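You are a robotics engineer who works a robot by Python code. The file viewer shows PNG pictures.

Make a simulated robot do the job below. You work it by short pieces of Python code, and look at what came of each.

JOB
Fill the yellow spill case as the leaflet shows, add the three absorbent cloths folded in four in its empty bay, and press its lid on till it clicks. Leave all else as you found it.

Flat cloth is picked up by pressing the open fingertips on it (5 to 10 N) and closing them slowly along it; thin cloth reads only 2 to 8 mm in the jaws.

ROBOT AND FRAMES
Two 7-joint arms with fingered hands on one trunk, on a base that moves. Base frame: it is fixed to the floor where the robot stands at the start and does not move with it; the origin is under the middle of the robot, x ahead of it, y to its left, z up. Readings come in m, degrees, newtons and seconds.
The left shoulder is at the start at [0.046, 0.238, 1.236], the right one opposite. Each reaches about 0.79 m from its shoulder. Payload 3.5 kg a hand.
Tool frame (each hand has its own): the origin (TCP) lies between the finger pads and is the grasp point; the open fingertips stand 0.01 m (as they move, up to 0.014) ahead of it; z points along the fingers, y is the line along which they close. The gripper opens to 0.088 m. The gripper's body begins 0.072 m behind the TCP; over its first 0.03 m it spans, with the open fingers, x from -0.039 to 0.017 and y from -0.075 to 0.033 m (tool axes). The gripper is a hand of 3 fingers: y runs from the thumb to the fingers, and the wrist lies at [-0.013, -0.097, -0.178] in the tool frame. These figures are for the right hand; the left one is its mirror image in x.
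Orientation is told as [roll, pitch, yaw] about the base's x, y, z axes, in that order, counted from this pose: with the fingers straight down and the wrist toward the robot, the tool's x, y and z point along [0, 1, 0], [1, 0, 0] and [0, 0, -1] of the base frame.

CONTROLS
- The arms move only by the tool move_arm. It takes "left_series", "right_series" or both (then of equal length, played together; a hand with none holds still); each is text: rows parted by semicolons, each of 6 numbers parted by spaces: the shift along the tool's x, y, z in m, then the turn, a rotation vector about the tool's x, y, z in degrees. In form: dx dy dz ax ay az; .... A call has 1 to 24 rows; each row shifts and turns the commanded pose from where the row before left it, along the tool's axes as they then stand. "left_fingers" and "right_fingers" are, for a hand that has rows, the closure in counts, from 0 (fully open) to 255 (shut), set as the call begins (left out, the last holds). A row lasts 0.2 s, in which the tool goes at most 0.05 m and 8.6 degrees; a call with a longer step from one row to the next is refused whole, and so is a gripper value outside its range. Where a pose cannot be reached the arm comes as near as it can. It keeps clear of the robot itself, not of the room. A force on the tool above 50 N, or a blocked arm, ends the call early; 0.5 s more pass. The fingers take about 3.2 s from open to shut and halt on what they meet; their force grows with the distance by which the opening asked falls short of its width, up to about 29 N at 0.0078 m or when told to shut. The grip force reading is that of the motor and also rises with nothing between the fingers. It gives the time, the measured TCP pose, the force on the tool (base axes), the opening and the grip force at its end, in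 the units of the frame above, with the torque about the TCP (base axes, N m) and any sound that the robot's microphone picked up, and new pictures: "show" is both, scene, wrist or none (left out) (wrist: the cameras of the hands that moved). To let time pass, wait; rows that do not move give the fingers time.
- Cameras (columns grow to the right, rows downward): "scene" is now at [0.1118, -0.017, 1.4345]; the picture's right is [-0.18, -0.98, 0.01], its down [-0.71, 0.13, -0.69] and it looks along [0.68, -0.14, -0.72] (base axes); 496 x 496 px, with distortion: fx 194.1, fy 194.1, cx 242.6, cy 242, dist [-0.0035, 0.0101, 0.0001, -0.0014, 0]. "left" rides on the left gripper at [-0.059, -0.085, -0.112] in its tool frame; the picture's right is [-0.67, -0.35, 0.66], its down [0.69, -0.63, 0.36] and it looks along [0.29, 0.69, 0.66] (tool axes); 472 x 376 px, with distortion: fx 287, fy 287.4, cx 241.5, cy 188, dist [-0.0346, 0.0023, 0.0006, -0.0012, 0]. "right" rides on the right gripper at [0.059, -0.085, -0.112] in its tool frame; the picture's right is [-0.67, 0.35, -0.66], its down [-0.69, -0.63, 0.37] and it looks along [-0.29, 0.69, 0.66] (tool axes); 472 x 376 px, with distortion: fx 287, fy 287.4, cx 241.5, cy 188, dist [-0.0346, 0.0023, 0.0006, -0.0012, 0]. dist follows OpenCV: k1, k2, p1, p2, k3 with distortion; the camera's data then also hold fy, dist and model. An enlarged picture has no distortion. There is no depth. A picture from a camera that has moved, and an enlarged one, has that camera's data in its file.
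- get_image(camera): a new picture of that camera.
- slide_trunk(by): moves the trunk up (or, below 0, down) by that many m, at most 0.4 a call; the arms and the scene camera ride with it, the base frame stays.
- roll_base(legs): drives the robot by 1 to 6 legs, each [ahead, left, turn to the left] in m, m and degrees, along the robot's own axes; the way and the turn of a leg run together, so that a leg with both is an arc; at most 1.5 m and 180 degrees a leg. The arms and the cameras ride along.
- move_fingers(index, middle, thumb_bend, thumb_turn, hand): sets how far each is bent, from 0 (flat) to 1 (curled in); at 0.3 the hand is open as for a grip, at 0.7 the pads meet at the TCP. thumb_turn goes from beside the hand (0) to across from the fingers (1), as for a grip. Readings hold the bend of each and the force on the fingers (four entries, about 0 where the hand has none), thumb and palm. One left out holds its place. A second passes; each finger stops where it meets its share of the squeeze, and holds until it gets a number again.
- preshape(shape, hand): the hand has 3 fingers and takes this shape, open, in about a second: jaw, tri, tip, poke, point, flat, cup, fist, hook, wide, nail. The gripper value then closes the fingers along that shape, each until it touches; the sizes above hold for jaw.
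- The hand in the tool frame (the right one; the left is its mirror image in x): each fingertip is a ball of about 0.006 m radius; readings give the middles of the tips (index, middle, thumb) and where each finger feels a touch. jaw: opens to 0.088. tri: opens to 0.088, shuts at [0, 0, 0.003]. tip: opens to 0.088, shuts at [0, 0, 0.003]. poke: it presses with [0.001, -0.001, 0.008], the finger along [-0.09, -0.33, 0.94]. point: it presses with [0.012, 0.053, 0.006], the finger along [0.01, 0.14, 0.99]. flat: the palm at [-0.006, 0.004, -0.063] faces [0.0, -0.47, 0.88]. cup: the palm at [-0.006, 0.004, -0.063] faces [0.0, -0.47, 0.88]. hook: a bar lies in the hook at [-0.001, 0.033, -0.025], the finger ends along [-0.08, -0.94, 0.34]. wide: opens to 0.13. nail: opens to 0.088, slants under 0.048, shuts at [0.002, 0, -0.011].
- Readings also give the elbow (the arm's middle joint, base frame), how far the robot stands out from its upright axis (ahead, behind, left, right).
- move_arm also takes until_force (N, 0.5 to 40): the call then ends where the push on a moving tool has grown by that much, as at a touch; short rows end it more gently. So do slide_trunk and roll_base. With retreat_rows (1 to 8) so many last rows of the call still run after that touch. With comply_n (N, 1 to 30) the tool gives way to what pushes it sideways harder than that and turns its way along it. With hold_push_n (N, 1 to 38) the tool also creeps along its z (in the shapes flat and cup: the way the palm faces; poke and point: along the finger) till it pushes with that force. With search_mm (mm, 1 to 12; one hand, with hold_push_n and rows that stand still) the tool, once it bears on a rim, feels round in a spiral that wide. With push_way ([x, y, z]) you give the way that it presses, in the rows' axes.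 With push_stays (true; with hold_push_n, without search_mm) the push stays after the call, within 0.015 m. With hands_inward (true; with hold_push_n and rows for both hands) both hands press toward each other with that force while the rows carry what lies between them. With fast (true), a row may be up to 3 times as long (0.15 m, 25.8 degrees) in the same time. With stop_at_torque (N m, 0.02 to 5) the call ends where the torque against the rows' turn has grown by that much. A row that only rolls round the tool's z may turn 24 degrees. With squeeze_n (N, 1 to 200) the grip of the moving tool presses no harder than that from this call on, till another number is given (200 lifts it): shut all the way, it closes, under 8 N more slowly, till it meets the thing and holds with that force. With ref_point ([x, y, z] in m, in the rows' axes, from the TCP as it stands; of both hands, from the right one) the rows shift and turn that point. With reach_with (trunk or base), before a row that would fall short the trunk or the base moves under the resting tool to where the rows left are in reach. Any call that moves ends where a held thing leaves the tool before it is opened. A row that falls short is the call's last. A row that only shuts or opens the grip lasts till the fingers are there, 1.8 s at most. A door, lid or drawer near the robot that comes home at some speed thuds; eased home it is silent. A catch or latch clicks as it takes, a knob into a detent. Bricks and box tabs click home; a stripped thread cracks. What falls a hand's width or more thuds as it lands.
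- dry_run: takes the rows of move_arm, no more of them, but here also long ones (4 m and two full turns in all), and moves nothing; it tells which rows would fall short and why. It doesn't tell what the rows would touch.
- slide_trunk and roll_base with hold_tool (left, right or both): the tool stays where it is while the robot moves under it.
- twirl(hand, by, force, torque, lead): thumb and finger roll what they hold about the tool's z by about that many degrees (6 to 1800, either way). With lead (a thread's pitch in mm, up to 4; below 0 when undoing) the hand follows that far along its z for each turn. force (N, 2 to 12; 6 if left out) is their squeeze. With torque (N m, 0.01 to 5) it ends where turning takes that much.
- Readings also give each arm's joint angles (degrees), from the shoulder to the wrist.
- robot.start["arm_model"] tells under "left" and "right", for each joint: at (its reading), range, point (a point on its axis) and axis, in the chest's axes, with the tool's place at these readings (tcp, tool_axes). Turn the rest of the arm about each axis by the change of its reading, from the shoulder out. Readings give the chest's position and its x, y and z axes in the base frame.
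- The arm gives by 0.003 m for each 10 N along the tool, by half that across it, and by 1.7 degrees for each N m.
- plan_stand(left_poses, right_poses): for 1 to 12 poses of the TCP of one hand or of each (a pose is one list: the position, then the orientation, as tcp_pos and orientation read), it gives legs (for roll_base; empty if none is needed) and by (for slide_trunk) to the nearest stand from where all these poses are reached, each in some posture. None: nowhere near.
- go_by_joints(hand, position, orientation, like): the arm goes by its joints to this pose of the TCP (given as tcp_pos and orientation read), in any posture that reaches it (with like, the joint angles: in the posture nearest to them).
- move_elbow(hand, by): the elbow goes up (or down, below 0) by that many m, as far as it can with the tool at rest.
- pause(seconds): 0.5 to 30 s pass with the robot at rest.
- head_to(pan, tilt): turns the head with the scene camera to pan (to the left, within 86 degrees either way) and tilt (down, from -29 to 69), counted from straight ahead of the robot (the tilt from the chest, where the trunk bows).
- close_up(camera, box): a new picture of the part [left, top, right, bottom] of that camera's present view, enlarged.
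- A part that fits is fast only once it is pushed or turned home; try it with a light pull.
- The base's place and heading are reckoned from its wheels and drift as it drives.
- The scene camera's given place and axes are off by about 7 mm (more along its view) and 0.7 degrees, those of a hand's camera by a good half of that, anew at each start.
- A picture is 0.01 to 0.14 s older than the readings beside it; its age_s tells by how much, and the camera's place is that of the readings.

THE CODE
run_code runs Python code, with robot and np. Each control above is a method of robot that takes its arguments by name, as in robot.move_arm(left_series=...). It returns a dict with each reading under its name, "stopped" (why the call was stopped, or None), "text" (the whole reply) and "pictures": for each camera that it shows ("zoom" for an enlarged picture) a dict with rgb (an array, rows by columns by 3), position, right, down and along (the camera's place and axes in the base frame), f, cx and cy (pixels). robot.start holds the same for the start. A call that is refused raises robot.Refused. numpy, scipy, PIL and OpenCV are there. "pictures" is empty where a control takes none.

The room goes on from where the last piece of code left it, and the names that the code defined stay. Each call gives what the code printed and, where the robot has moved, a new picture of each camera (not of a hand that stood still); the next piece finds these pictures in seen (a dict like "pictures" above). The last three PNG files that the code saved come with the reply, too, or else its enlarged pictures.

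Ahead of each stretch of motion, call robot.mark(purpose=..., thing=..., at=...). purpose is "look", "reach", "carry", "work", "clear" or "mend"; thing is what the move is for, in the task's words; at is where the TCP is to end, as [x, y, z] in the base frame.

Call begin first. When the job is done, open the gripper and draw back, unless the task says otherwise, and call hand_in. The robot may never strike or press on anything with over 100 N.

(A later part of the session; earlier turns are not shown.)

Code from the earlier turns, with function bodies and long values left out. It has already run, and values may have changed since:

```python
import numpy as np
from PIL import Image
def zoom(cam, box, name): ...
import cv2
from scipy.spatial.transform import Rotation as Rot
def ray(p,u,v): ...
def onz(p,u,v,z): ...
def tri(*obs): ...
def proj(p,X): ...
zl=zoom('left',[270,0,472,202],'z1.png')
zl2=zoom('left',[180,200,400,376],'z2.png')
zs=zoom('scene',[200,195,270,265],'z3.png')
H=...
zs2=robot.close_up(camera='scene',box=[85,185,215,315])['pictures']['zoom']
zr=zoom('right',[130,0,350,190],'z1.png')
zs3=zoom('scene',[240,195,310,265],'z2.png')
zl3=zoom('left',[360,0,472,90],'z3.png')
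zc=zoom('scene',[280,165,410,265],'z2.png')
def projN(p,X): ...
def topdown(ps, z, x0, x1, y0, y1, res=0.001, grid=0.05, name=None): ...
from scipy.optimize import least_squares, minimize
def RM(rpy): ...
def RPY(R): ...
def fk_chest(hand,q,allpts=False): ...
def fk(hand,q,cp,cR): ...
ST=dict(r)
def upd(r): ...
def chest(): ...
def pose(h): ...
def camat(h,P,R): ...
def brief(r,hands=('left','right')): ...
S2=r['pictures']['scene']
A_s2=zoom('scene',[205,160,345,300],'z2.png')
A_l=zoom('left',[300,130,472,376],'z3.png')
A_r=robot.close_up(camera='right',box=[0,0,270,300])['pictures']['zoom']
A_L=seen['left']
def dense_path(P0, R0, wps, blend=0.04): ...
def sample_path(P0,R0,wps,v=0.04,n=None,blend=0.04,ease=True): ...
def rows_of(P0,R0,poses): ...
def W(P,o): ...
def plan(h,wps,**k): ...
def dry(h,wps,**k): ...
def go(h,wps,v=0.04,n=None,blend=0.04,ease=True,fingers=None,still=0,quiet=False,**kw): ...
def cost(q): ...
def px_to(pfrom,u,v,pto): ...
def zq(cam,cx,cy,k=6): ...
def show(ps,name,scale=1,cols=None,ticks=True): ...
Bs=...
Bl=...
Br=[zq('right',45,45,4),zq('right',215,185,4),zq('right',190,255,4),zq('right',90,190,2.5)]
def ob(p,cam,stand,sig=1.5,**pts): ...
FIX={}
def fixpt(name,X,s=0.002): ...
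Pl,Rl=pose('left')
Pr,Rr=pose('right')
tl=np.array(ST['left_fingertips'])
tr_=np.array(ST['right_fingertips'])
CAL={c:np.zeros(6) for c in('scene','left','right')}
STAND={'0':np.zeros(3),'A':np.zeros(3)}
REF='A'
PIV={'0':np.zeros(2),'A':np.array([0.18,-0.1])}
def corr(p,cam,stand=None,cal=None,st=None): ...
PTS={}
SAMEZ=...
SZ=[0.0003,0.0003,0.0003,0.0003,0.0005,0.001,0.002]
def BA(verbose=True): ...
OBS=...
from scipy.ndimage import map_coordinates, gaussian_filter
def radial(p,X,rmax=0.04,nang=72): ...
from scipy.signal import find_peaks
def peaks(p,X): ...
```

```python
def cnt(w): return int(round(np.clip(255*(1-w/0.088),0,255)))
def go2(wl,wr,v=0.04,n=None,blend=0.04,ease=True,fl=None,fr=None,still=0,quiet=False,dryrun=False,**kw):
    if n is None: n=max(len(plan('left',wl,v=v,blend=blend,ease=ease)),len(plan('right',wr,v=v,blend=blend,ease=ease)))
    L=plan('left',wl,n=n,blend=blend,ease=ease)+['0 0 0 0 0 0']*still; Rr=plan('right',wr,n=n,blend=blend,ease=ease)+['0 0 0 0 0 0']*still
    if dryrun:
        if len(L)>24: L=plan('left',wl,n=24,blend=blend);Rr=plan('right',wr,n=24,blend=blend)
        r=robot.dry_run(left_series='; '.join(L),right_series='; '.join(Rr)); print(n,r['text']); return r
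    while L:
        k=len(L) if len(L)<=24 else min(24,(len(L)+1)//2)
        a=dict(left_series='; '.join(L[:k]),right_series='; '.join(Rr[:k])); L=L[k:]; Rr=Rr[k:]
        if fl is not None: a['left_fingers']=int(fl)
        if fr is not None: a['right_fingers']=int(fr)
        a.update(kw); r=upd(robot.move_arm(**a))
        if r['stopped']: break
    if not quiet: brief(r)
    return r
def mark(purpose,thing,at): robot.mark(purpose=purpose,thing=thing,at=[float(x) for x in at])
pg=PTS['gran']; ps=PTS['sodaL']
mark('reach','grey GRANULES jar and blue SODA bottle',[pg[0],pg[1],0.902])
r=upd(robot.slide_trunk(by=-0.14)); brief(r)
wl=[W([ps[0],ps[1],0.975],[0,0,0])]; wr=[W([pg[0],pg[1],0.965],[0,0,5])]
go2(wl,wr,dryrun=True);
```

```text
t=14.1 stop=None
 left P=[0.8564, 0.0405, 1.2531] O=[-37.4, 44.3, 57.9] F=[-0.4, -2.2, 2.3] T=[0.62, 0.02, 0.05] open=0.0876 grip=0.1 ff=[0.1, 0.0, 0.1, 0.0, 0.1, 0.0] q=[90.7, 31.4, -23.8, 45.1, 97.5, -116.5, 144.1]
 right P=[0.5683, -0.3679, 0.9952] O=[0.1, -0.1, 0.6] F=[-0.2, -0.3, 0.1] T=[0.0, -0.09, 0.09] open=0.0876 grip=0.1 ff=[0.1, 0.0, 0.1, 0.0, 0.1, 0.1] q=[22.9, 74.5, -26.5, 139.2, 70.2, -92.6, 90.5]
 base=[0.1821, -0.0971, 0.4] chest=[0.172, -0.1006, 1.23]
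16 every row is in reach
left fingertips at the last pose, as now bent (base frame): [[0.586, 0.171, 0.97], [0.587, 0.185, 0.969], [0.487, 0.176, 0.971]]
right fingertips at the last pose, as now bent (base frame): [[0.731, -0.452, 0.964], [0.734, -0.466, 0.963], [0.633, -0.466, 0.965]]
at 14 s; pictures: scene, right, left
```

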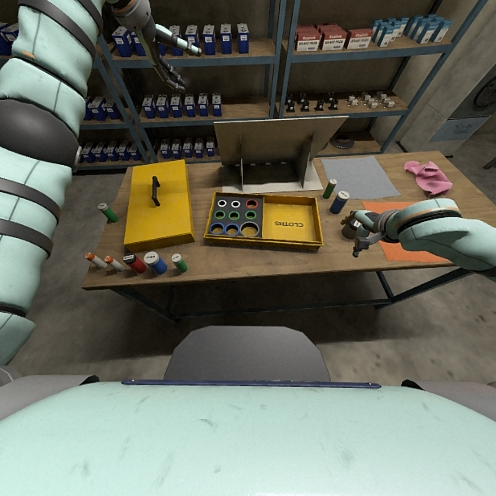

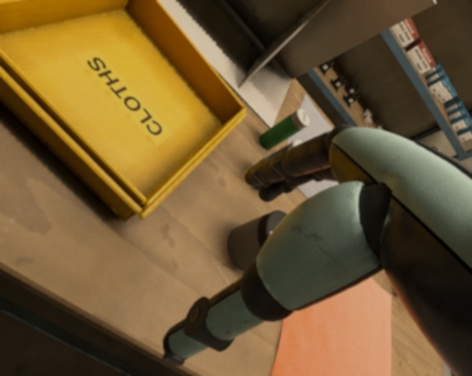

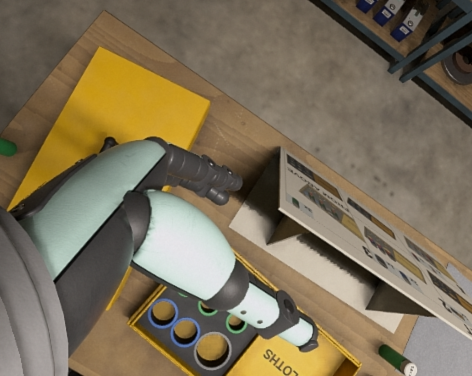

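```python
C_S=seen['scene']; C_L=seen['left']
C_s=[zq('scene',245,215),zq('scene',140,240),zq('scene',360,190),zq('scene',425,185),zq('scene',165,200)]
C_l=[zq('left',185,335,4)]
r=go2(wl,wr,fl=cnt(0.066),fr=0,show='wrist')
D_L=r['pictures']['left'];D_R=r['pictures']['right']
uL=proj(corr(D_L,'left'),ps-[0,0,0.03]); uR=proj(corr(D_R,'right'),pg-[0,0,0.02]); print(uL,uR)
D_l=zq('left',*uL,2.2);D_r=zq('right',*uR,2.2)
def circ(X,r,n=60):
    th=np.linspace(0,2*np.pi,n); return np.stack([X[0]+r*np.cos(th),X[1]+r*np.sin(th),np.full(n,X[2])],1)
def overlay(p,curves,scale=2,col=(0,255,255)):
    im=cv2.resize(np.ascontiguousarray(p['rgb']),None,fx=scale,fy=scale,interpolation=cv2.INTER_CUBIC)
    for c in curves:
        u,v=projN(p,np.atleast_2d(c))
        for a,b in zip(u,v):
            if abs(a)<5000 and abs(b)<5000: cv2.circle(im,(int(round((a+0.5)*scale-0.5)),int(round((b+0.5)*scale-0.5))),1,col,-1)
    return im
ZT=0.853
def cyl(X,r): return [circ(X,r),circ([X[0],X[1],ZT],r)]
show([overlay(corr(D_l,'left'),cyl(ps,0.0195)+cyl(PTS['eyes1'],0.0135)+cyl(PTS['bags'],0.0165)),overlay(corr(D_r,'right'),cyl(pg,0.0275))],'z1.png')
```

```text
t=18.5 stop=None
 left P=[0.5369, 0.1767, 0.9721] O=[-0.2, -0.1, 0.2] F=[-1.3, 0.8, 0.2] T=[-0.04, 0.02, -0.22] open=0.0664 grip=0.2 ff=[0.0, 0.0, 0.1, 0.1, 0.0, 0.1] q=[5.5, 52.5, -8.6, 141.9, 67.8, -108.3, 78.8]
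 right P=[0.6832, -0.4616, 0.9654] O=[-0.1, 0.1, 4.7] F=[-0.6, -1.3, -1.2] T=[0.04, 0.0, 0.03] open=0.0876 grip=0.0 ff=[0.1, 0.0, 0.0, 0.0, 0.0, 0.1] q=[27.2, 70.0, -25.6, 105.3, 74.2, -70.5, 50.7]
 base=[0.1821, -0.0971, 0.4] chest=[0.1708, -0.1, 1.2299]
 extra={"left joints allow a turn about the tool's z of": [310.0, -30.0], "right joints allow a turn about the tool's z of": [80.0, -140.0]}
[316.2803 267.7314] [166.2027 267.0717]
at 18 s; pictures: scene, right, left, z1.png
```

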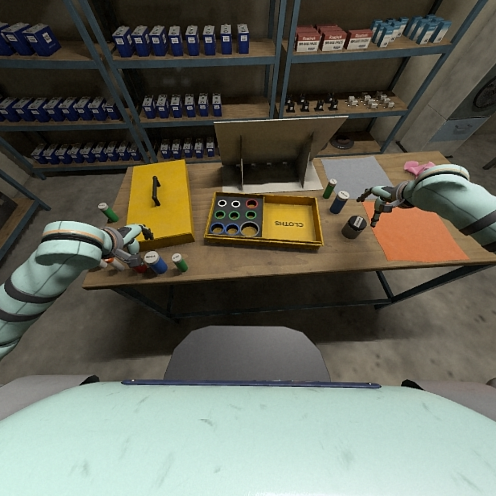

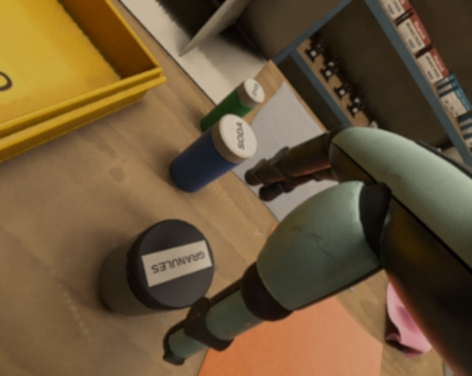

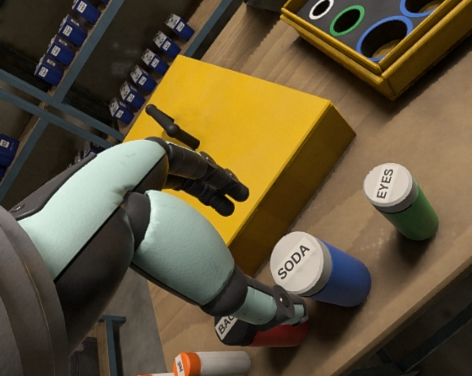

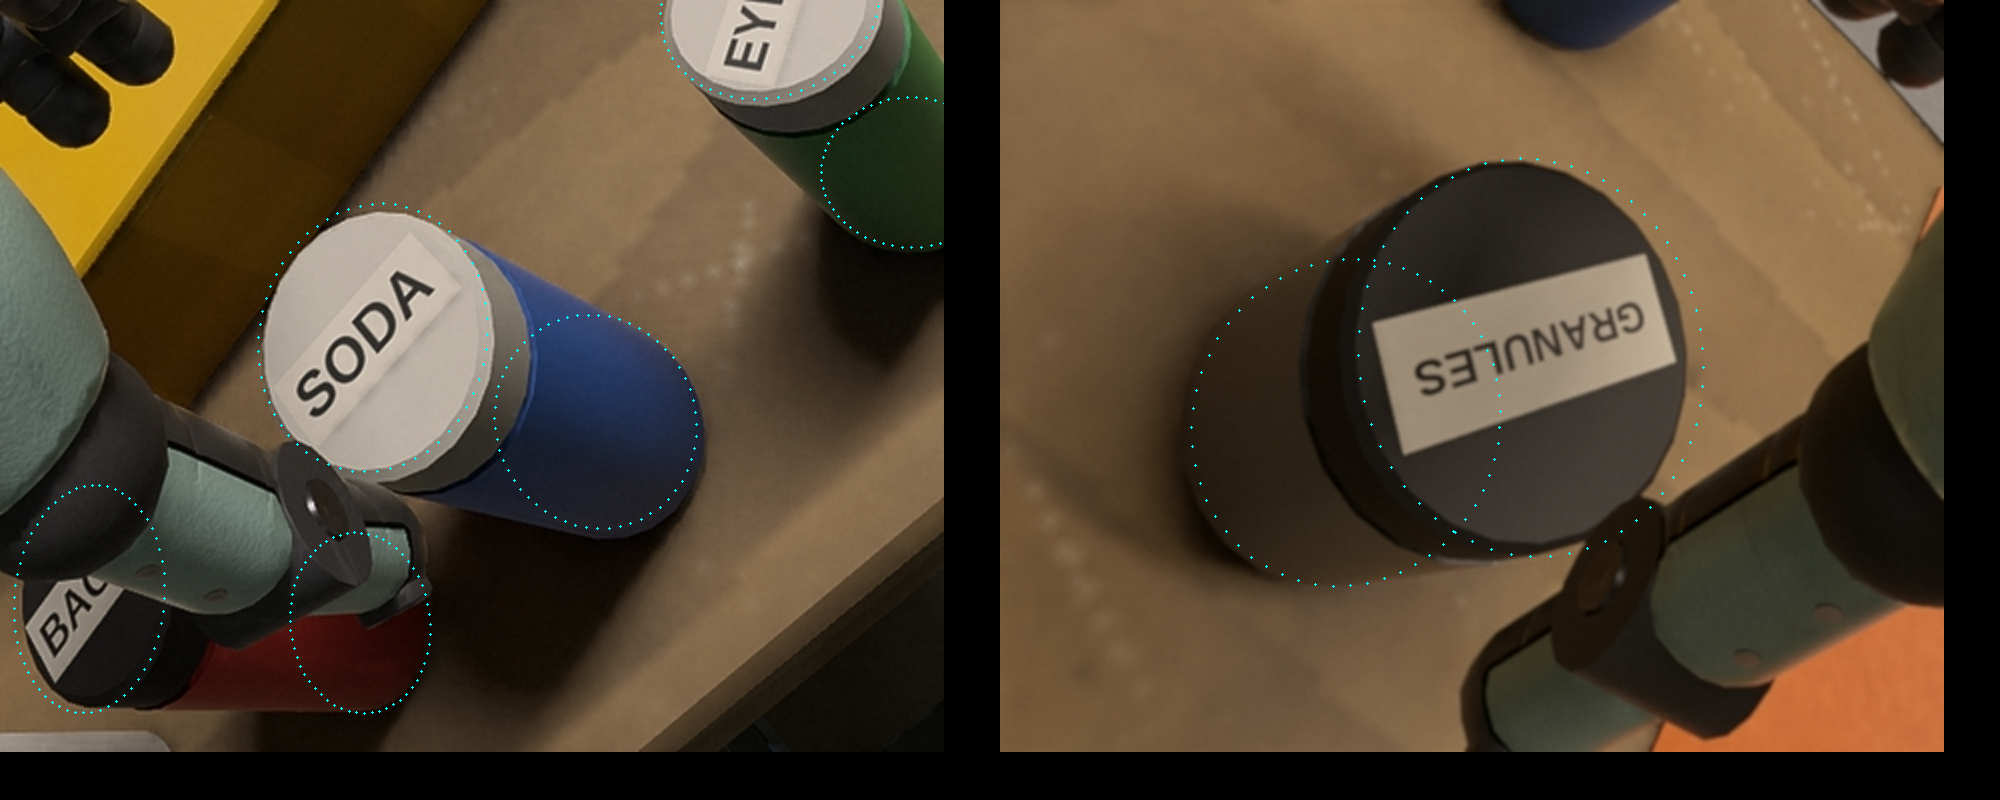

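```python
RAD=dict(w1=.014,w2=.014,red=.021,g1=.0175,g2=.0175,g3=.0175,b1=.0235,b2=.0235,grey=.032,eyesR=.0135,eyes1=.0135,eyes3=.0135,sodaL=.0195,sodaR=.0195,gran=.027,pH1=.01,pH2=.01,bags=.0165)
def appar(q,X,r):
    a=np.array(q['along']); ah=a*[1,1,0]; z=(X-q['position'])@a
    return X-(r*r/z)[:,None]*ah
def BA(verbose=True,only=None):
    names=sorted({o[3] for o in OBS}); stands=[s for s in STAND if s!=REF]; cams=['scene','left','right']
    for n in names:
        if n not in PTS:
            if n in FIX: PTS[n]=FIX[n][0].copy(); continue
            o=[x for x in OBS if x[3]==n][0]; PTS[n]=onz(corr(o[0],o[1],o[2]),o[4],o[5],0.9)
    x0=np.concatenate([CAL[c] for c in cams]+[STAND[s] for s in stands]+[PTS[n] for n in names])
    groups={}
    for i,o in enumerate(OBS): groups.setdefault((id(o[0]),o[1],o[2]),[]).append(i)
    idx={n:i for i,n in enumerate(names)}
    G=[(OBS[g[0]],np.array(g),np.array([idx[OBS[i][3]] for i in g]),np.array([RAD.get(OBS[i][3],0) for i in g]),np.array([OBS[i][4:7] for i in g])) for g in groups.values()]
    def unpack(x):
        cal={c:x[6*i:6*i+6] for i,c in enumerate(cams)}; st={s:x[18+3*i:21+3*i] for i,s in enumerate(stands)}; st[REF]=np.zeros(3)
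        o=18+3*len(stands); return cal,st,x[o:].reshape(-1,3)
    cache={}
    def res(x):
        cal,st,pt=unpack(x); out=np.zeros((len(OBS),2))
        for k,(o,g,ii,rad,uv) in enumerate(G):
            key=(k,cal[o[1]].tobytes(),st[o[2]].tobytes())
            if key not in cache: cache[key]=corr(o[0],o[1],o[2],cal,st)
            q=cache[key]; u,v=projN(q,appar(q,pt[ii],rad)); D=np.linalg.norm(pt[ii]-q['position'],axis=1)
            sg=np.sqrt(uv[:,2]**2+(q['f']*0.0005)**2+(q['f']*0.0004/D)**2); out[g,0]=(u-uv[:,0])/sg; out[g,1]=(v-uv[:,1])/sg
        e=[out.ravel()]
        for c in cams:
            k=1 if c=='scene' else 0.6
            e+=[cal[c][:3]/np.radians(0.7*k),cal[c][3:]/(np.array([0.007,0.007,0.011])*k)]
        for s in stands: e.append(st[s]/np.array([0.02,0.02,0.03]))
        for n,(X,s) in FIX.items():
            if n in idx: e.append((pt[idx[n]]-X)/s)
        for g,s in zip(SAMEZ,SZ):
            z=np.array([pt[idx[n]][2] for n in g if n in idx]); e.append((z-z.mean())/s)
        return np.concatenate(e)
    s=least_squares(res,x0,loss='soft_l1',x_scale=0.01,max_nfev=30)
    cal,st,pt=unpack(s.x); CAL.update(cal); STAND.update(st); PTS.update({n:pt[i] for n,i in idx.items()})
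    cov=np.linalg.pinv(s.jac.T@s.jac); sd=np.sqrt(np.diag(cov)); _,_,sp=unpack(sd)
    rr=res(s.x)[:2*len(OBS)].reshape(-1,2)
    if verbose:
        print('rms',np.sqrt((rr**2).mean()))
        for o,e in zip(OBS,rr):
            if np.linalg.norm(e)>2.2: print('  out',o[1],o[2],o[3],e.round(1))
        for c in cams: print(c,np.degrees(CAL[c][:3]).round(2),(CAL[c][3:]*1000).round(1))
        for k in stands: print(k,(STAND[k][:2]*1000).round(1),np.degrees(STAND[k][2]).round(2))
        for n in (only or names): print(n,PTS[n],(sp[idx[n]]*1000).round(1))
ob(D_l,'left','A',sodaL=(189.5,173))
ob(D_r,'right','A',gran=(258.5,176))
ob(D_L,'left','A',sig=0.8,eyes1=(387,184.5),w1=(321,8),g1=(347,20),b1=(384,38),lidNR=(332,100),lidFR=(179,55))
ob(D_R,'right','A',sig=0.8,sodaR=(237,137),eyesR=(252,92),supR=(182,54))
ob(C_L,'left','A',sig=0.8,b1=(163,314),b2=(185,332),grey=(212,351),lidFL=(99,46),lidFR=(210,100),tabFL=(107,10),plateNL=(230,225),bTL=(278,210),supL=(269,242))
BA()
```

```text
rms 0.6424944747588338
  out right A eyesR [ 3.  -0.7]
  out left A tabFL [-3.6 -0.1]
  out left A supL [-2.5  2.9]
scene [ 0.49 -0.89 -0.39] [-2.4 -4.8 -5.2]
left [ 0.19 -0.01  0.29] [-1.1 -1.6 -4.7]
right [-0.36 -0.19 -0.35] [ 2.5  0.9 10.6]
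0 [-0.7 -0.9] 0.23
Lthumb [0.8389 0.009  1.4254] [2.  1.6 1.5]
Rindex [ 0.6175 -0.3628  1.1331] [1.7 1.6 1.8]
Rthumb [ 0.5183 -0.3694  1.1332] [1.9 1.8 1.8]
b1 [0.6762 0.0052 0.8802] [1.4 1.  1.8]
b2 [ 0.6731 -0.0465  0.8801] [1.4 1.  1.8]
bTL [0.9061 0.0075 1.1146] [1.6 1.  2.1]
bTR [ 0.9449 -0.4104  1.1145] [1.9 1.6 1.9]
bags [0.5328 0.2407 0.9318] [2.6 3.5 5.5]
divfar [ 0.8187 -0.1603  0.8902] [1.6 1.  1.9]
eyes1 [0.5371 0.1053 0.9271] [1.5 1.1 1.9]
eyes3 [0.7322 0.4016 0.9271] [1.6 1.1 1.9]
eyesR [ 0.8631 -0.4169  0.9271] [1.8 1.4 1.9]
g1 [0.7381 0.0014 0.8801] [1.5 1.  1.8]
g2 [ 0.7346 -0.0504  0.8801] [1.5 1.  1.8]
g3 [ 0.739  -0.1111  0.8801] [1.4 1.  1.8]
gran [ 0.6841 -0.4625  0.9165] [3.1 2.6 4.5]
grey [ 0.6752 -0.107   0.8801] [1.5 1.1 1.8]
lidFL [0.9682 0.3786 0.9071] [1.6 1.2 2. ]
lidFR [1.0183 0.175  0.907 ] [1.7 0.9 2. ]
lidNL [0.5915 0.2873 0.907 ] [1.9 1.6 2. ]
lidNR [0.6389 0.0822 0.9071] [1.9 1.1 2. ]
orFL [ 0.8382 -0.5517  0.8513] [2.1 2.4 2.6]
pH1 [0.5431 0.3685 0.9217] [2.5 3.2 3.9]
pH2 [0.534  0.3078 0.9217] [1.9 2.7 3.9]
plateNL [0.8672 0.0032 0.8518] [1.7 1.2 2.8]
plateNR [ 0.9029 -0.4135  0.8523] [1.9 1.7 2.3]
red [ 0.7925 -0.1145  0.8801] [1.5 1.  1.8]
sodaL [0.5357 0.1768 0.9306] [1.7 1.2 2. ]
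sodaR [ 0.7912 -0.4359  0.9306] [1.7 1.4 2. ]
supL [ 0.8844 -0.0781  0.8529] [1.6 1.  2.1]
supR [ 0.9069 -0.329   0.8548] [2.8 1.4 2.8]
tabFL [1.0436 0.4554 0.8508] [2.1 2.  3.2]
w1 [ 0.7941 -0.0023  0.8801] [1.6 0.9 1.8]
w2 [ 0.7906 -0.0541  0.8801] [1.5 1.  1.8]
at 18 s; pictures: none, as the robot has not moved
```

```python
print('wall top FR',tri((corr(Br[1],'right'),127,70),(corr(Bl[1],'left'),153,160),(corr(Bs[1],'scene'),238,209)))
E1=zq('right',135,90,4); E2=zq('left',365,65,3); E3=zq('scene',300,222,6);E4=zq('scene',225,222,6)
show([E1,E2,E3,E4],'z1.png',scale=1.5,cols=2)
```

```text
wall top FR (array([ 0.8161, -0.3518,  0.8916]), [0.0013, 0.0005, 0.0015])
at 18 s; pictures: z1.png
```

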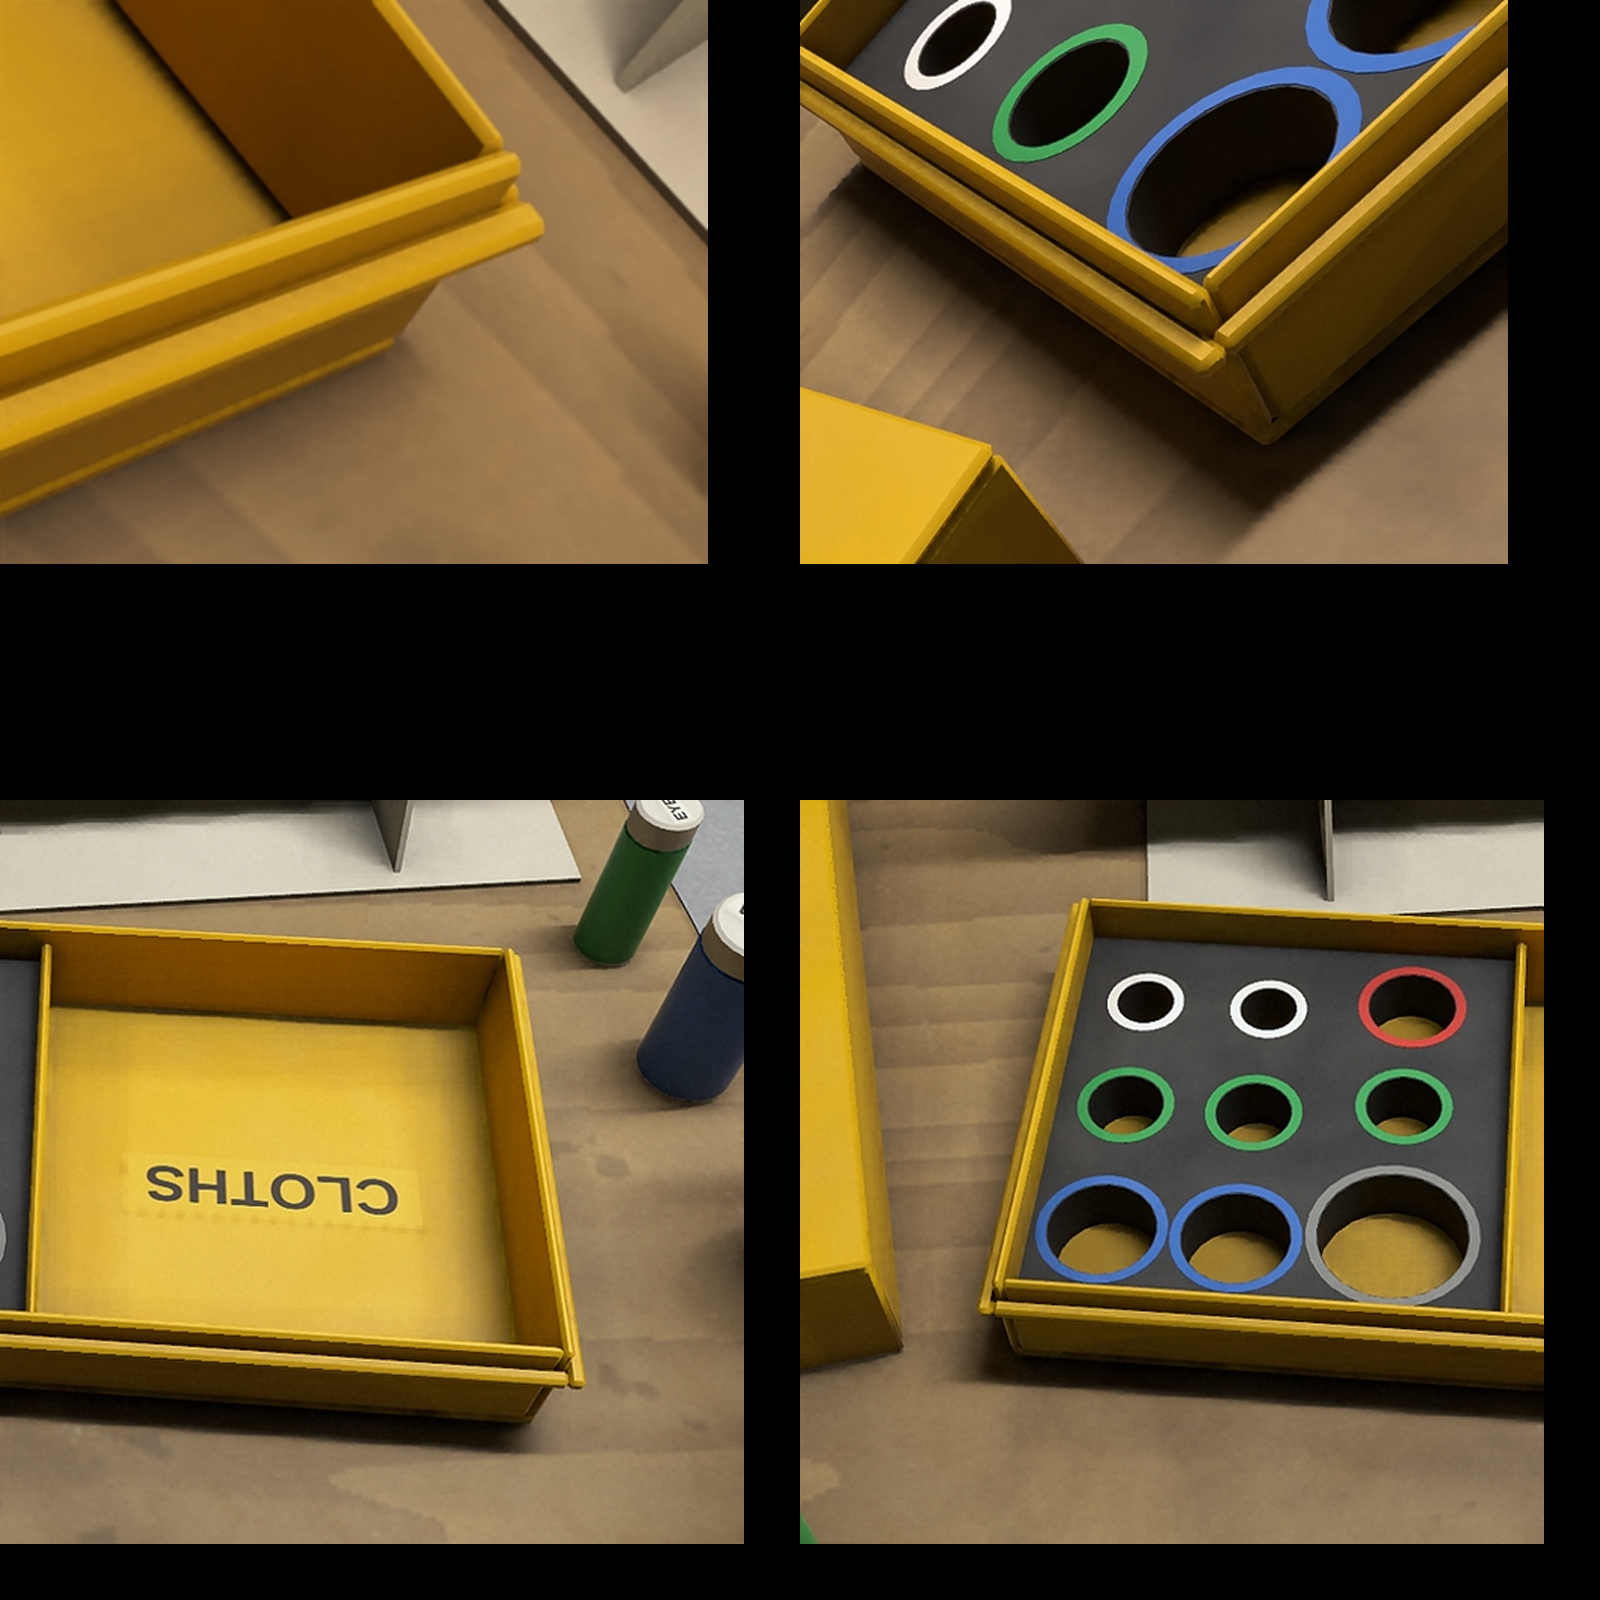

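```python
ob(E1,'right','A',cFR=(335,102)); ob(E2,'left','A',cNL=(272,194)); ob(E3,'scene','A',cFR=(340.7,100.7),cNR=(378.7,366.7)); ob(E4,'scene','A',cFL=(190.7,67.3),cNL=(134.7,320.7))
ob(E4,'scene','A',**{k:((u-800)/1.5,(v-800)/1.5) for k,(u,v) in dict(w1=(1145.5,1001.5),w2=(1268,1009),red=(1412,1007),g1=(1125.5,1105),g2=(1253.5,1112.5),g3=(1403.5,1106),b1=(1102,1229),b2=(1235.5,1238),grey=(1392.5,1235.5)).items()})
ob(Br[3],'right','A',cNR=(235,318)); ob(A_l,'left','A',cFL=(244,148))
SAMEZ.append(['cFL','cFR','cNL','cNR']); SZ.append(0.0003)
BA(only=['cFL','cFR','cNL','cNR','grey','b1','b2','gran','sodaL'])
ZT=0.851
pg=PTS['gran']; ps=PTS['sodaL']
def gpose(h,xy,z,yaw):
    R=RM([0,0,yaw]); off=np.array([0.001 if h=='left' else -0.001,0,0])
    return (np.array([xy[0],xy[1],z])-R@off,R)
mark('reach','grey GRANULES jar and blue SODA bottle',[pg[0],pg[1],0.906])
r=go2([gpose('left',ps,0.914,0)],[gpose('right',pg,0.906,5)],v=0.025,fl=cnt(0.058),fr=cnt(0.078),quiet=True)
brief(r)
if not r['stopped']:
    r=upd(robot.move_arm(left_series='0 0 0 0 0 0',right_series='0 0 0 0 0 0',left_fingers=255,right_fingers=255,squeeze_n=15,show='wrist')); brief(r)
    print(r['left_fingertips'],r['right_fingertips'])
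```

```text
rms 0.6243339140875299
  out right A eyesR [ 2.5 -0.9]
  out left A tabFL [-3.6 -0.1]
  out left A supL [-2.5  2.9]
scene [ 0.52 -0.91 -0.35] [-2.1 -4.3 -5.3]
left [ 0.17 -0.01  0.32] [-1.2 -1.8 -4.8]
right [-0.32 -0.29 -0.36] [ 3.4  1.3 11. ]
0 [-0.8 -0.8] 0.22
cFL [0.8322 0.0232 0.8997] [2.3 1.6 2.1]
cFR [ 0.807  -0.3493  0.8998] [2.4 1.3 2.1]
cNL [0.6359 0.0366 0.8997] [2.  1.2 2.1]
cNR [ 0.6123 -0.3362  0.8997] [1.7 1.5 2.1]
grey [ 0.675  -0.1069  0.88  ] [1.4 1.  1.7]
b1 [0.6761 0.0052 0.8801] [1.3 0.9 1.7]
b2 [ 0.6729 -0.0464  0.88  ] [1.3 1.  1.7]
gran [ 0.6855 -0.4638  0.9143] [2.8 2.3 4.1]
sodaL [0.5357 0.1768 0.9306] [1.6 1.2 2. ]
t=19.8 stop=None
 left P=[0.5354, 0.1754, 0.9135] O=[0.2, 0.0, -0.3] F=[-1.4, 2.1, 0.7] T=[-0.16, 0.01, -0.11] open=0.0595 grip=0.0 ff=[0.0, 0.0, 0.0, 0.0, 0.0, 0.0] q=[-0.6, 47.1, -13.3, 136.5, 52.7, -96.9, 68.9]
 right P=[0.685, -0.4625, 0.9066] O=[0.0, 0.1, 5.2] F=[-0.5, -1.7, -0.1] T=[-0.01, -0.07, 0.18] open=0.0804 grip=0.0 ff=[0.0, 0.0, 0.0, 0.0, 0.0, 0.0] q=[24.1, 64.4, -27.9, 100.0, 66.5, -63.7, 46.1]
 base=[0.1821, -0.0971, 0.4] chest=[0.1707, -0.1, 1.2297]
 extra={"left joints allow a turn about the tool's z of": [300.0, -80.0], "right joints allow a turn about the tool's z of": [100.0, -250.0]}
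t=21.9 stop=None
 left P=[0.5356, 0.1753, 0.9137] O=[0.2, 0.0, -0.3] F=[-1.6, 2.2, 0.9] T=[-0.18, -0.02, -0.1] open=0.0321 grip=12.5 ff=[6.5, 3.9, 0.0, 0.0, 11.0, 0.1] q=[-0.6, 47.1, -13.3, 136.6, 52.7, -96.9, 68.9]
 right P=[0.685, -0.4623, 0.906] O=[0.0, 0.1, 5.2] F=[-0.6, -1.6, -0.3] T=[-0.03, -0.09, 0.2] open=0.0559 grip=14.8 ff=[2.5, 8.8, 0.1, 0.1, 11.6, 0.0] q=[24.1, 64.3, -28.0, 100.0, 66.4, -63.7, 46.1]
 base=[0.1821, -0.0971, 0.4] chest=[0.1708, -0.1, 1.2297]
 extra={'left_mean force': [-1.35, 2.09, 0.81], 'left_touch': [[-0.0042, 0.0166, 0.0029], [0.0083, 0.017, 0.0032], [-0.001, -0.0217, 0.0018]], 'right_mean force': [-0.5, -1.51, -0.26], 'right_touch': [[0.0052, 0.0283, 0.0052], [-0.0073, 0.0261, 0.0032], [0.0012, -0.0271, 0.0026]], "left joints allow a turn about the tool's z of": [300.0, -80.0], "right joints allow a turn about the tool's z of": [100.0, -250.0]}
[[-0.0062, 0.02, 0.0029], [0.0099, 0.0215, 0.0039], [-0.0001, -0.0248, 0.0022]] [[0.0052, 0.0326, 0.0063], [-0.0092, 0.0283, 0.0022], [0.0008, -0.0316, 0.0035]]
at 22 s; pictures: scene, right, left
```

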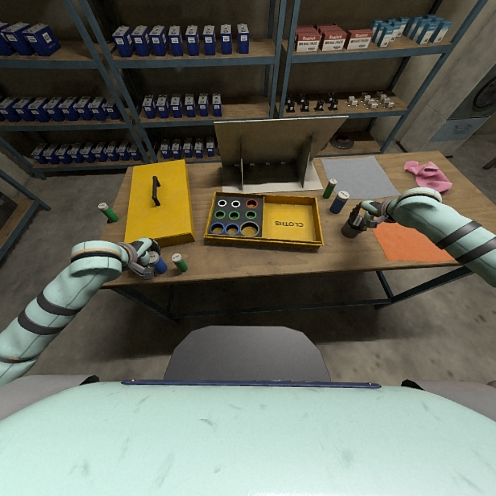

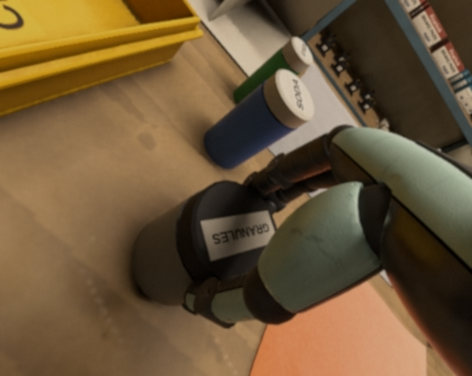

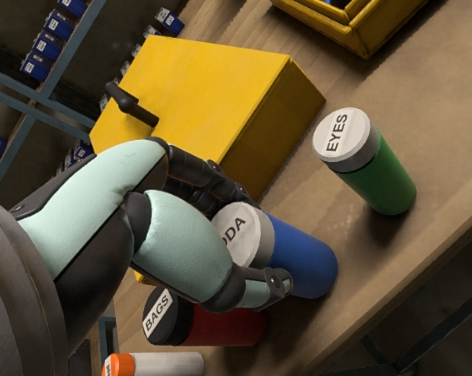

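```python
HELD={}
def note_hold(h,name,r,touch=None):
    P,R=pose(h); X=PTS[name]
    b=R.T@(np.array([X[0],X[1],ZT])-P)
    if touch is not None:
        t=np.array(touch)[:,:2]
        c=least_squares(lambda c: np.r_[np.linalg.norm(t-c,axis=1)-r,0.3*(c[0]-b[0])],b[:2]).x; print('seen',b,'felt',c); b[:2]=c
    HELD[h]=dict(name=name,r=r,b=b,ax=R.T@np.array([0,0,1.]),h=X[2]-ZT)
note_hold('left','sodaL',0.0195,r['left_touch']); note_hold('right','gran',0.0275,r['right_touch'])
def place_pose(h,xy,zb,yaw):
    R=RM([0,0,yaw]); ax=R@HELD[h]['ax']; c=np.cross(ax,[0,0,1.]); R=Rot.from_rotvec(c).as_matrix()@R
    return (np.array([xy[0],xy[1],zb])-R@HELD[h]['b'],R)
def carry(h,hole,yaw,zc=0.945,zh=0.890,v=0.04,**k):
    P,R=pose(h); T=place_pose(h,PTS[hole],zh,yaw); up=zc-ZT
    return [(P+[0,0,up+0.005],R),(T[0]+[0,0,zc-zh+0.005],T[1]),T]
def held_curves(h,P=None,R=None):
    if P is None: P,R=pose(h)
    d=HELD[h]; b=P+R@d['b']; ax=R@d['ax']; e1=np.cross(ax,[0,1,0]); e1/=np.linalg.norm(e1); e2=np.cross(ax,e1)
    th=np.linspace(0,2*np.pi,60); C=d['r']*(np.cos(th)[:,None]*e1+np.sin(th)[:,None]*e2)
    return [b+C,b+ax*d['h']+C]
HR=dict(w1=.012,w2=.012,red=.0187,g1=.0155,g2=.0155,g3=.0155,b1=.0215,b2=.0215,grey=.0297)
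def check(h,hole,k=2.0):
    p=robot.get_image(camera=h)['pictures'][h]; P,R=pose(h); b=P+R@HELD[h]['b']
    z=zq(h,*proj(corr(p,h),b+[0,0,0.015]),k); q=corr(z,h)
    im=overlay(q,held_curves(h)+[circ(PTS[n],HR[n]) for n in HR],scale=2)
    show([im],'z1.png'); return z
wl=carry('left','b1',-5,zc=0.935)
mark('carry','blue SODA bottle',place_pose('left',PTS['b1'],0.856,-5)[0])
r=go('left',wl,blend=0.035,still=1)
Z=check('left','b1')
```

```text
seen [0.0013 0.0001 0.0627] felt [ 0.002  -0.0019]
seen [-0.0015  0.0004  0.055 ] felt [0.0012 0.0005]
t=24.9 stop=None
 left P=[0.6787, 0.0031, 0.9529] O=[0.3, 0.0, -4.7] F=[-1.4, 1.7, 0.3] T=[-0.21, -0.06, -0.05] open=0.0307 grip=14.8 ff=[8.6, 5.7, 0.1, 0.1, 14.0, 0.1] q=[41.8, 28.9, -37.7, 108.2, 56.4, -109.6, 83.7]
 base=[0.1821, -0.0971, 0.4] chest=[0.1718, -0.1008, 1.2307]
 extra={'left_touch': [[-0.0048, 0.0169, 0.003], [0.0074, 0.0171, 0.0044], [0.0006, -0.021, 0.0026]], 'right_touch': [[0.0047, 0.0277, 0.005], [-0.008, 0.0267, 0.0026], [0.0001, -0.0268, 0.0026]], "left joints allow a turn about the tool's z of": [300.0, -70.0]}
at 25 s; pictures: scene, left, z1.png
```

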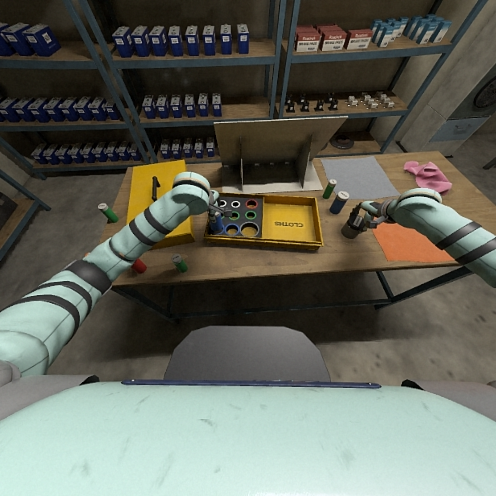

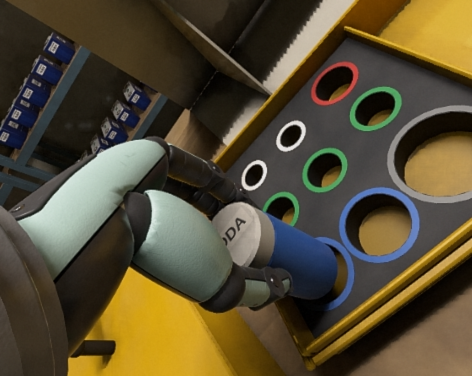

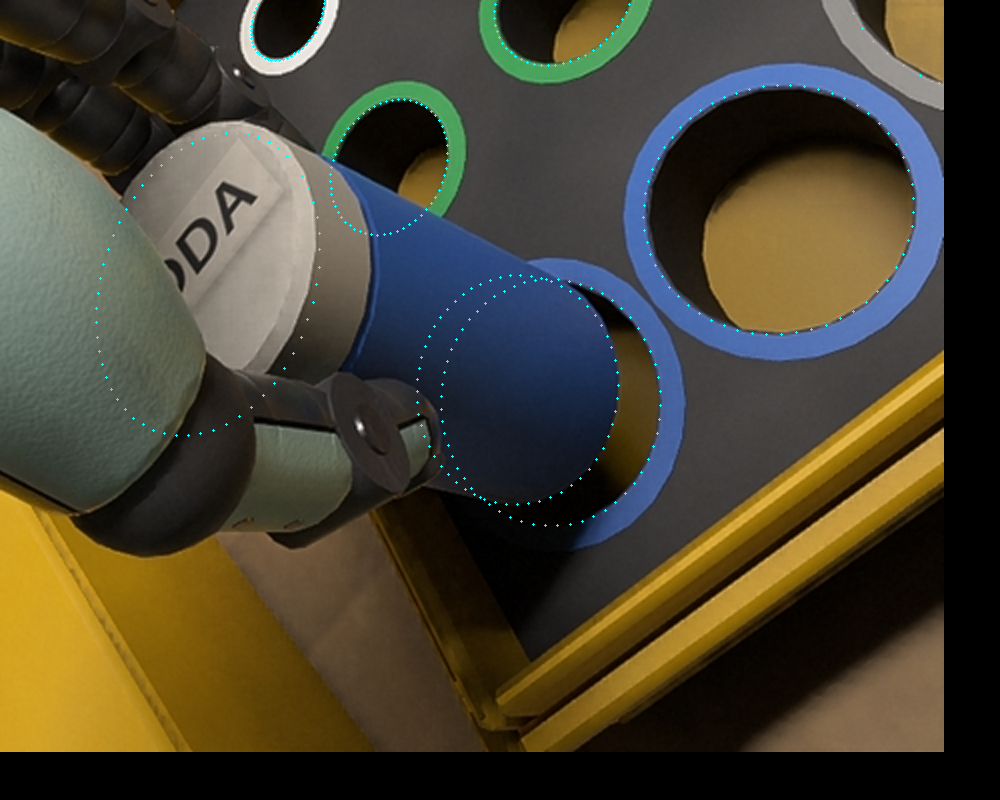

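```python
def insert(h,hole,yaw,zb=0.8545,dxy=(0,0),uf=8):
    T=place_pose(h,PTS[hole][:2]+np.array(dxy),zb,yaw); P,R=pose(h)
    mid=place_pose(h,PTS[hole][:2]+np.array(dxy),0.884,yaw)
    wps=[mid,T] if P[2]>mid[0][2]+0.002 else [T]
    r=go(h,wps,v=0.008,blend=0.002,ease=False,until_force=uf)
    P,R=pose(h); print('bottom at',P+R@HELD[h]['b']); return r
r=insert('left','b1',-5)
```

```text
t=26.8 stop=None
 left P=[0.6771, 0.0031, 0.9187] O=[0.3, 0.0, -5.2] F=[-2.3, 2.0, 2.8] T=[-0.13, -0.21, -0.03] open=0.0305 grip=14.8 ff=[8.6, 6.3, 0.0, 0.1, 14.8, 0.0] q=[39.1, 28.8, -40.2, 105.5, 50.5, -102.2, 80.4]
 base=[0.1821, -0.0971, 0.4] chest=[0.171, -0.1008, 1.2307]
 extra={'left_touch': [[-0.0025, 0.0174, 0.0027], [0.0082, 0.0181, 0.0042], [0.0006, -0.0213, 0.0019]], 'right_touch': [[0.0051, 0.0277, 0.0048], [-0.0087, 0.0264, 0.0028], [-0.0001, -0.0269, 0.0022]], "left joints allow a turn about the tool's z of": [290.0, -70.0]}
bottom at [0.6754 0.0056 0.856 ]
at 27 s; pictures: scene, left
```

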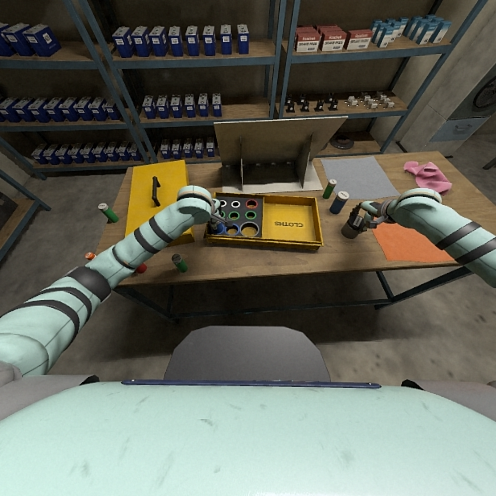

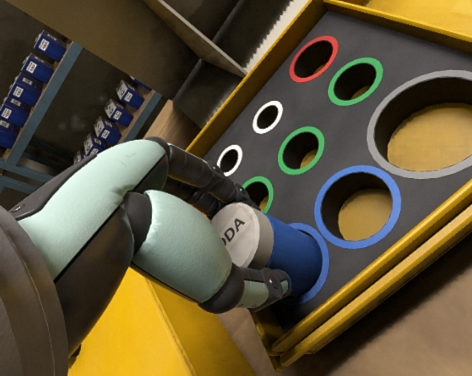

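```python
def release(h,w,**k):
    r=upd(robot.move_arm(**{h+'_series':'0 0 0 0 0 0',h+'_fingers':cnt(w)},**k)); return r
def reach_wps(h,name,zg,yaw,zc=0.975,zpre=None):
    P,R=pose(h); G=gpose(h,PTS[name],zg,yaw); up=np.array([P[0],P[1],zc]); 
    w=[(up,R),(np.array([G[0][0],G[0][1],zc]),G[1])]
    w.append(G if zpre is None else (np.array([G[0][0],G[0][1],zpre]),G[1])); return w
mark('clear','blue SODA bottle',[0.677,0.003,0.975])
r=release('left',0.052); brief(r,('left',))
mark('carry','grey GRANULES jar',place_pose('right',PTS['grey'],0.856,20)[0])
r=go2(reach_wps('left','eyes1',0.921,0,zc=0.985),carry('right','grey',20,zc=0.925),blend=0.03,still=1)
Z=check('right','grey')
```

```text
t=28.1 stop=None
 left P=[0.6771, 0.0032, 0.9172] O=[0.3, 0.1, -5.1] F=[-1.5, 0.5, 0.4] T=[-0.06, -0.15, 0.05] open=0.0512 grip=0.0 ff=[0.1, 0.0, 0.0, 0.1, 0.0, 0.0] q=[39.0, 28.8, -40.3, 105.5, 50.4, -102.0, 80.4]
 base=[0.1821, -0.0971, 0.4] chest=[0.1715, -0.1008, 1.2306]
 extra={'left_mean force': [-1.88, 1.19, 1.71], 'right_mean force': [-0.93, -1.46, 0.07], 'right_touch': [[0.005, 0.0281, 0.0053], [-0.0083, 0.0264, 0.0024], [0.0007, -0.0278, 0.0027]], "left joints allow a turn about the tool's z of": [290.0, -70.0]}
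t=31.9 stop=None
 left P=[0.5379, 0.105, 0.9208] O=[-0.5, -0.2, -0.1] F=[-0.6, 1.5, 0.3] T=[-0.18, 0.11, -0.2] open=0.0514 grip=0.0 ff=[0.0, 0.0, 0.1, 0.0, 0.0, 0.1] q=[12.2, 45.1, -30.3, 138.5, 51.0, -109.1, 88.0]
 right P=[0.6758, -0.1079, 0.9453] O=[-0.1, -0.1, 20.0] F=[-0.7, -1.6, -2.2] T=[0.03, -0.23, 0.17] open=0.0538 grip=15.2 ff=[1.8, 9.6, 0.0, 0.0, 11.7, 0.1] q=[53.8, 27.2, -52.7, 100.9, 57.9, -94.9, 78.8]
 base=[0.1821, -0.0971, 0.4] chest=[0.1715, -0.0988, 1.2306]
 extra={'right_touch': [[0.0056, 0.028, 0.0054], [-0.0078, 0.0258, 0.0031], [0.0007, -0.0269, 0.0028]], "left joints allow a turn about the tool's z of": [310.0, -60.0], "right joints allow a turn about the tool's z of": [70.0, -140.0]}
at 32 s; pictures: scene, right, left, z1.png
```

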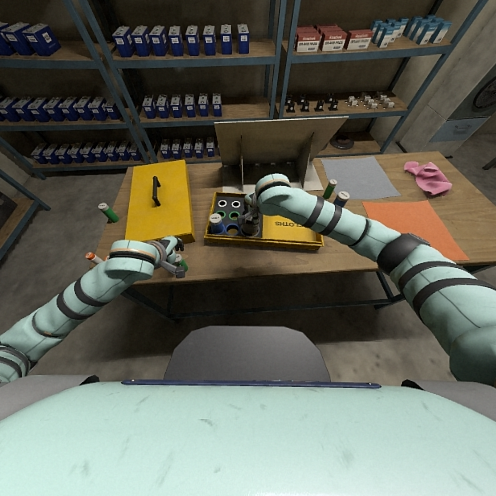

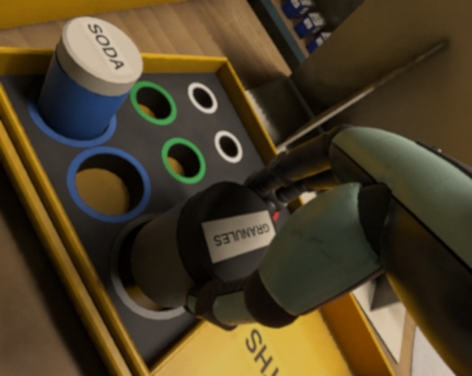

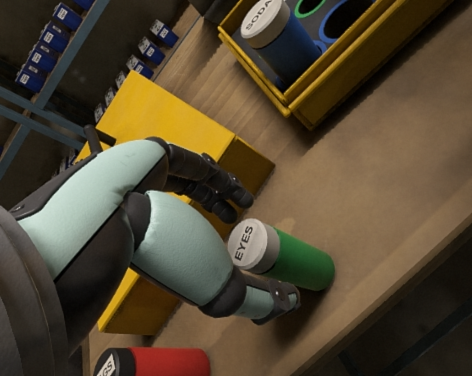

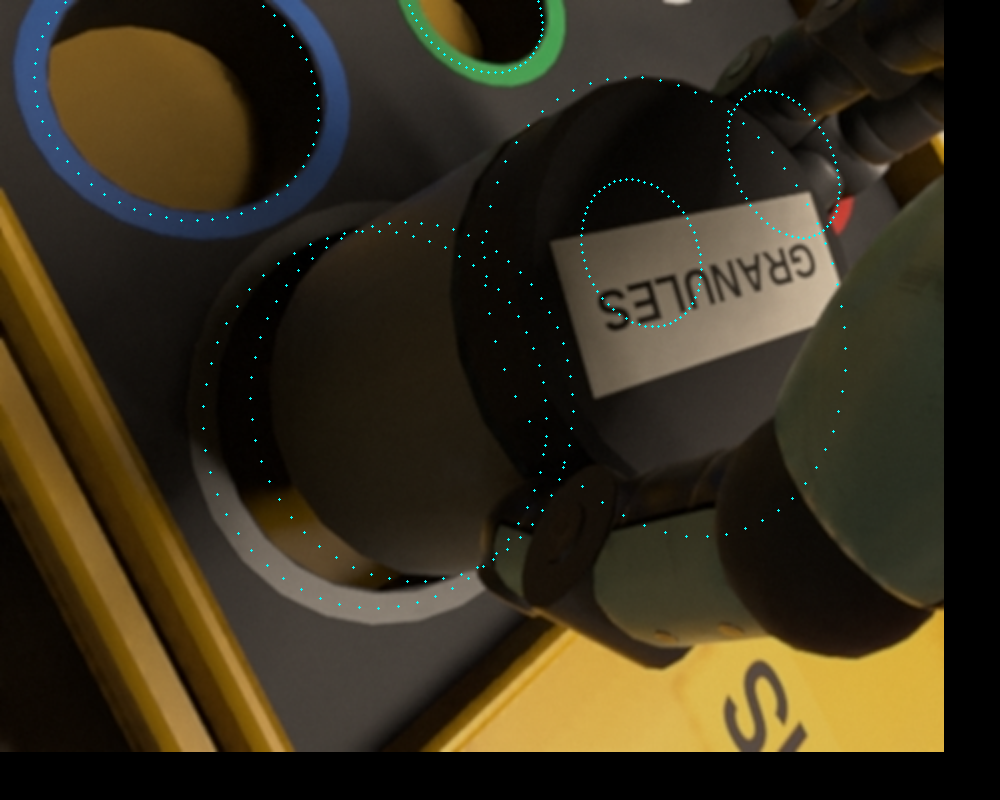

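```python
def ringfit(p,cam,n,stand='A',search=0.004,dbg=False):
    # find ring centre on plane z by matching the radial profile; returns apparent pixel
    q=corr(p,cam,stand); X=PTS[n].copy(); ri=HR[n]; ro=ri+0.0042
    th=np.linspace(0,2*np.pi,72,endpoint=False); im=gaussian_filter(p['rgb'].astype(float),(0.6,0.6,0))
    col={'w':lambda I:I.min(-1),'g':lambda I:I[...,1]-(I[...,0]+I[...,2])/2,'b':lambda I:I[...,2]-I[...,0],'r':lambda I:I[...,0]-I[...,1]}[n[0]] if n!='grey' else (lambda I:I.min(-1))
    F=col(im)
    def samp(c,r):
        P=np.stack([c[0]+r*np.cos(th),c[1]+r*np.sin(th),np.full(len(th),X[2])],1); u,v=projN(q,P); return map_coordinates(F,[v,u],order=1,mode='nearest')
    def sc(c): return -(samp(c,ri+0.0008)+samp(c,ro-0.0008)-samp(c,ri-0.0008)-samp(c,ro+0.0008)).mean()
    best=min(((sc(X[:2]+[a,b]),a,b) for a in np.arange(-search,search+1e-9,0.001) for b in np.arange(-search,search+1e-9,0.001)))
    s=minimize(lambda d:sc(X[:2]+d*1e-3),np.array(best[1:])*1e3,method='Nelder-Mead',options=dict(xatol=0.02,fatol=0.01,initial_simplex=np.array(best[1:])*1e3+np.array([[0,0],[.5,0],[0,.5]])))
    Y=X+[s.x[0]*1e-3,s.x[1]*1e-3,0]; u,v=projN(q,appar(q,Y[None],np.array([RAD[n]])))
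    return (u[0],v[0]),s.x,-s.fun
F_R=robot.close_up(camera='right',box=[20,50,270,250])['pictures']['zoom']
for n in ['g1','w1','g2','w2','b2']:
    uv,d,s=ringfit(F_R,'right',n); print(n,np.round(uv,1),d,round(s)); ob(F_R,'right','A',sig=0.7,**{n:uv})
BA(only=['cFL','grey','b1','b2','g1','g2','g3','w1','w2','red','sodaR','eyesR','eyes1','eyes3'])
Z=check('right','grey')
```

```text
g1 [255.3 103. ] [2.1259 0.8062] 95
w1 [346.3  94. ] [2.1203 1.1113] 201
g2 [311.6 209.5] [2.355  0.6726] 98
w2 [394.1 183.8] [2.4674 0.986 ] 208
b2 [173.3 252.6] [2.0205 0.4152] 124
rms 0.633658723020044
  out right A eyesR [ 3.  -1.2]
  out left A tabFL [-3.5 -0.2]
  out left A supL [-2.4  2.9]
scene [ 0.52 -0.85 -0.26] [-3.7 -4.1 -6. ]
left [0.17 0.05 0.39] [-2.4 -1.5 -5.2]
right [-0.28 -0.16 -0.18] [1.6 2.1 9.4]
0 [-0.7 -0.8] 0.23
cFL [0.8317 0.0237 0.9004] [2.2 1.5 2.1]
grey [ 0.6743 -0.1061  0.8808] [1.3 0.9 1.7]
b1 [0.6756 0.006  0.8809] [1.3 0.8 1.7]
b2 [ 0.6724 -0.0457  0.8808] [1.2 0.8 1.7]
g1 [0.7375 0.0021 0.8809] [1.3 0.8 1.7]
g2 [ 0.734  -0.0497  0.8808] [1.3 0.8 1.7]
g3 [ 0.7382 -0.1104  0.8808] [1.3 0.9 1.7]
w1 [ 0.7934 -0.0015  0.8809] [1.4 0.8 1.7]
w2 [ 0.7899 -0.0534  0.8808] [1.3 0.8 1.7]
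red [ 0.7917 -0.1139  0.8808] [1.3 0.9 1.7]
sodaR [ 0.7897 -0.4356  0.9308] [1.6 1.3 2. ]
eyesR [ 0.8615 -0.4166  0.9276] [1.6 1.3 1.9]
eyes1 [0.537  0.1062 0.9277] [1.4 1.  1.9]
eyes3 [0.7324 0.4021 0.9277] [1.5 1.1 1.9]
at 32 s; pictures: z1.png
```

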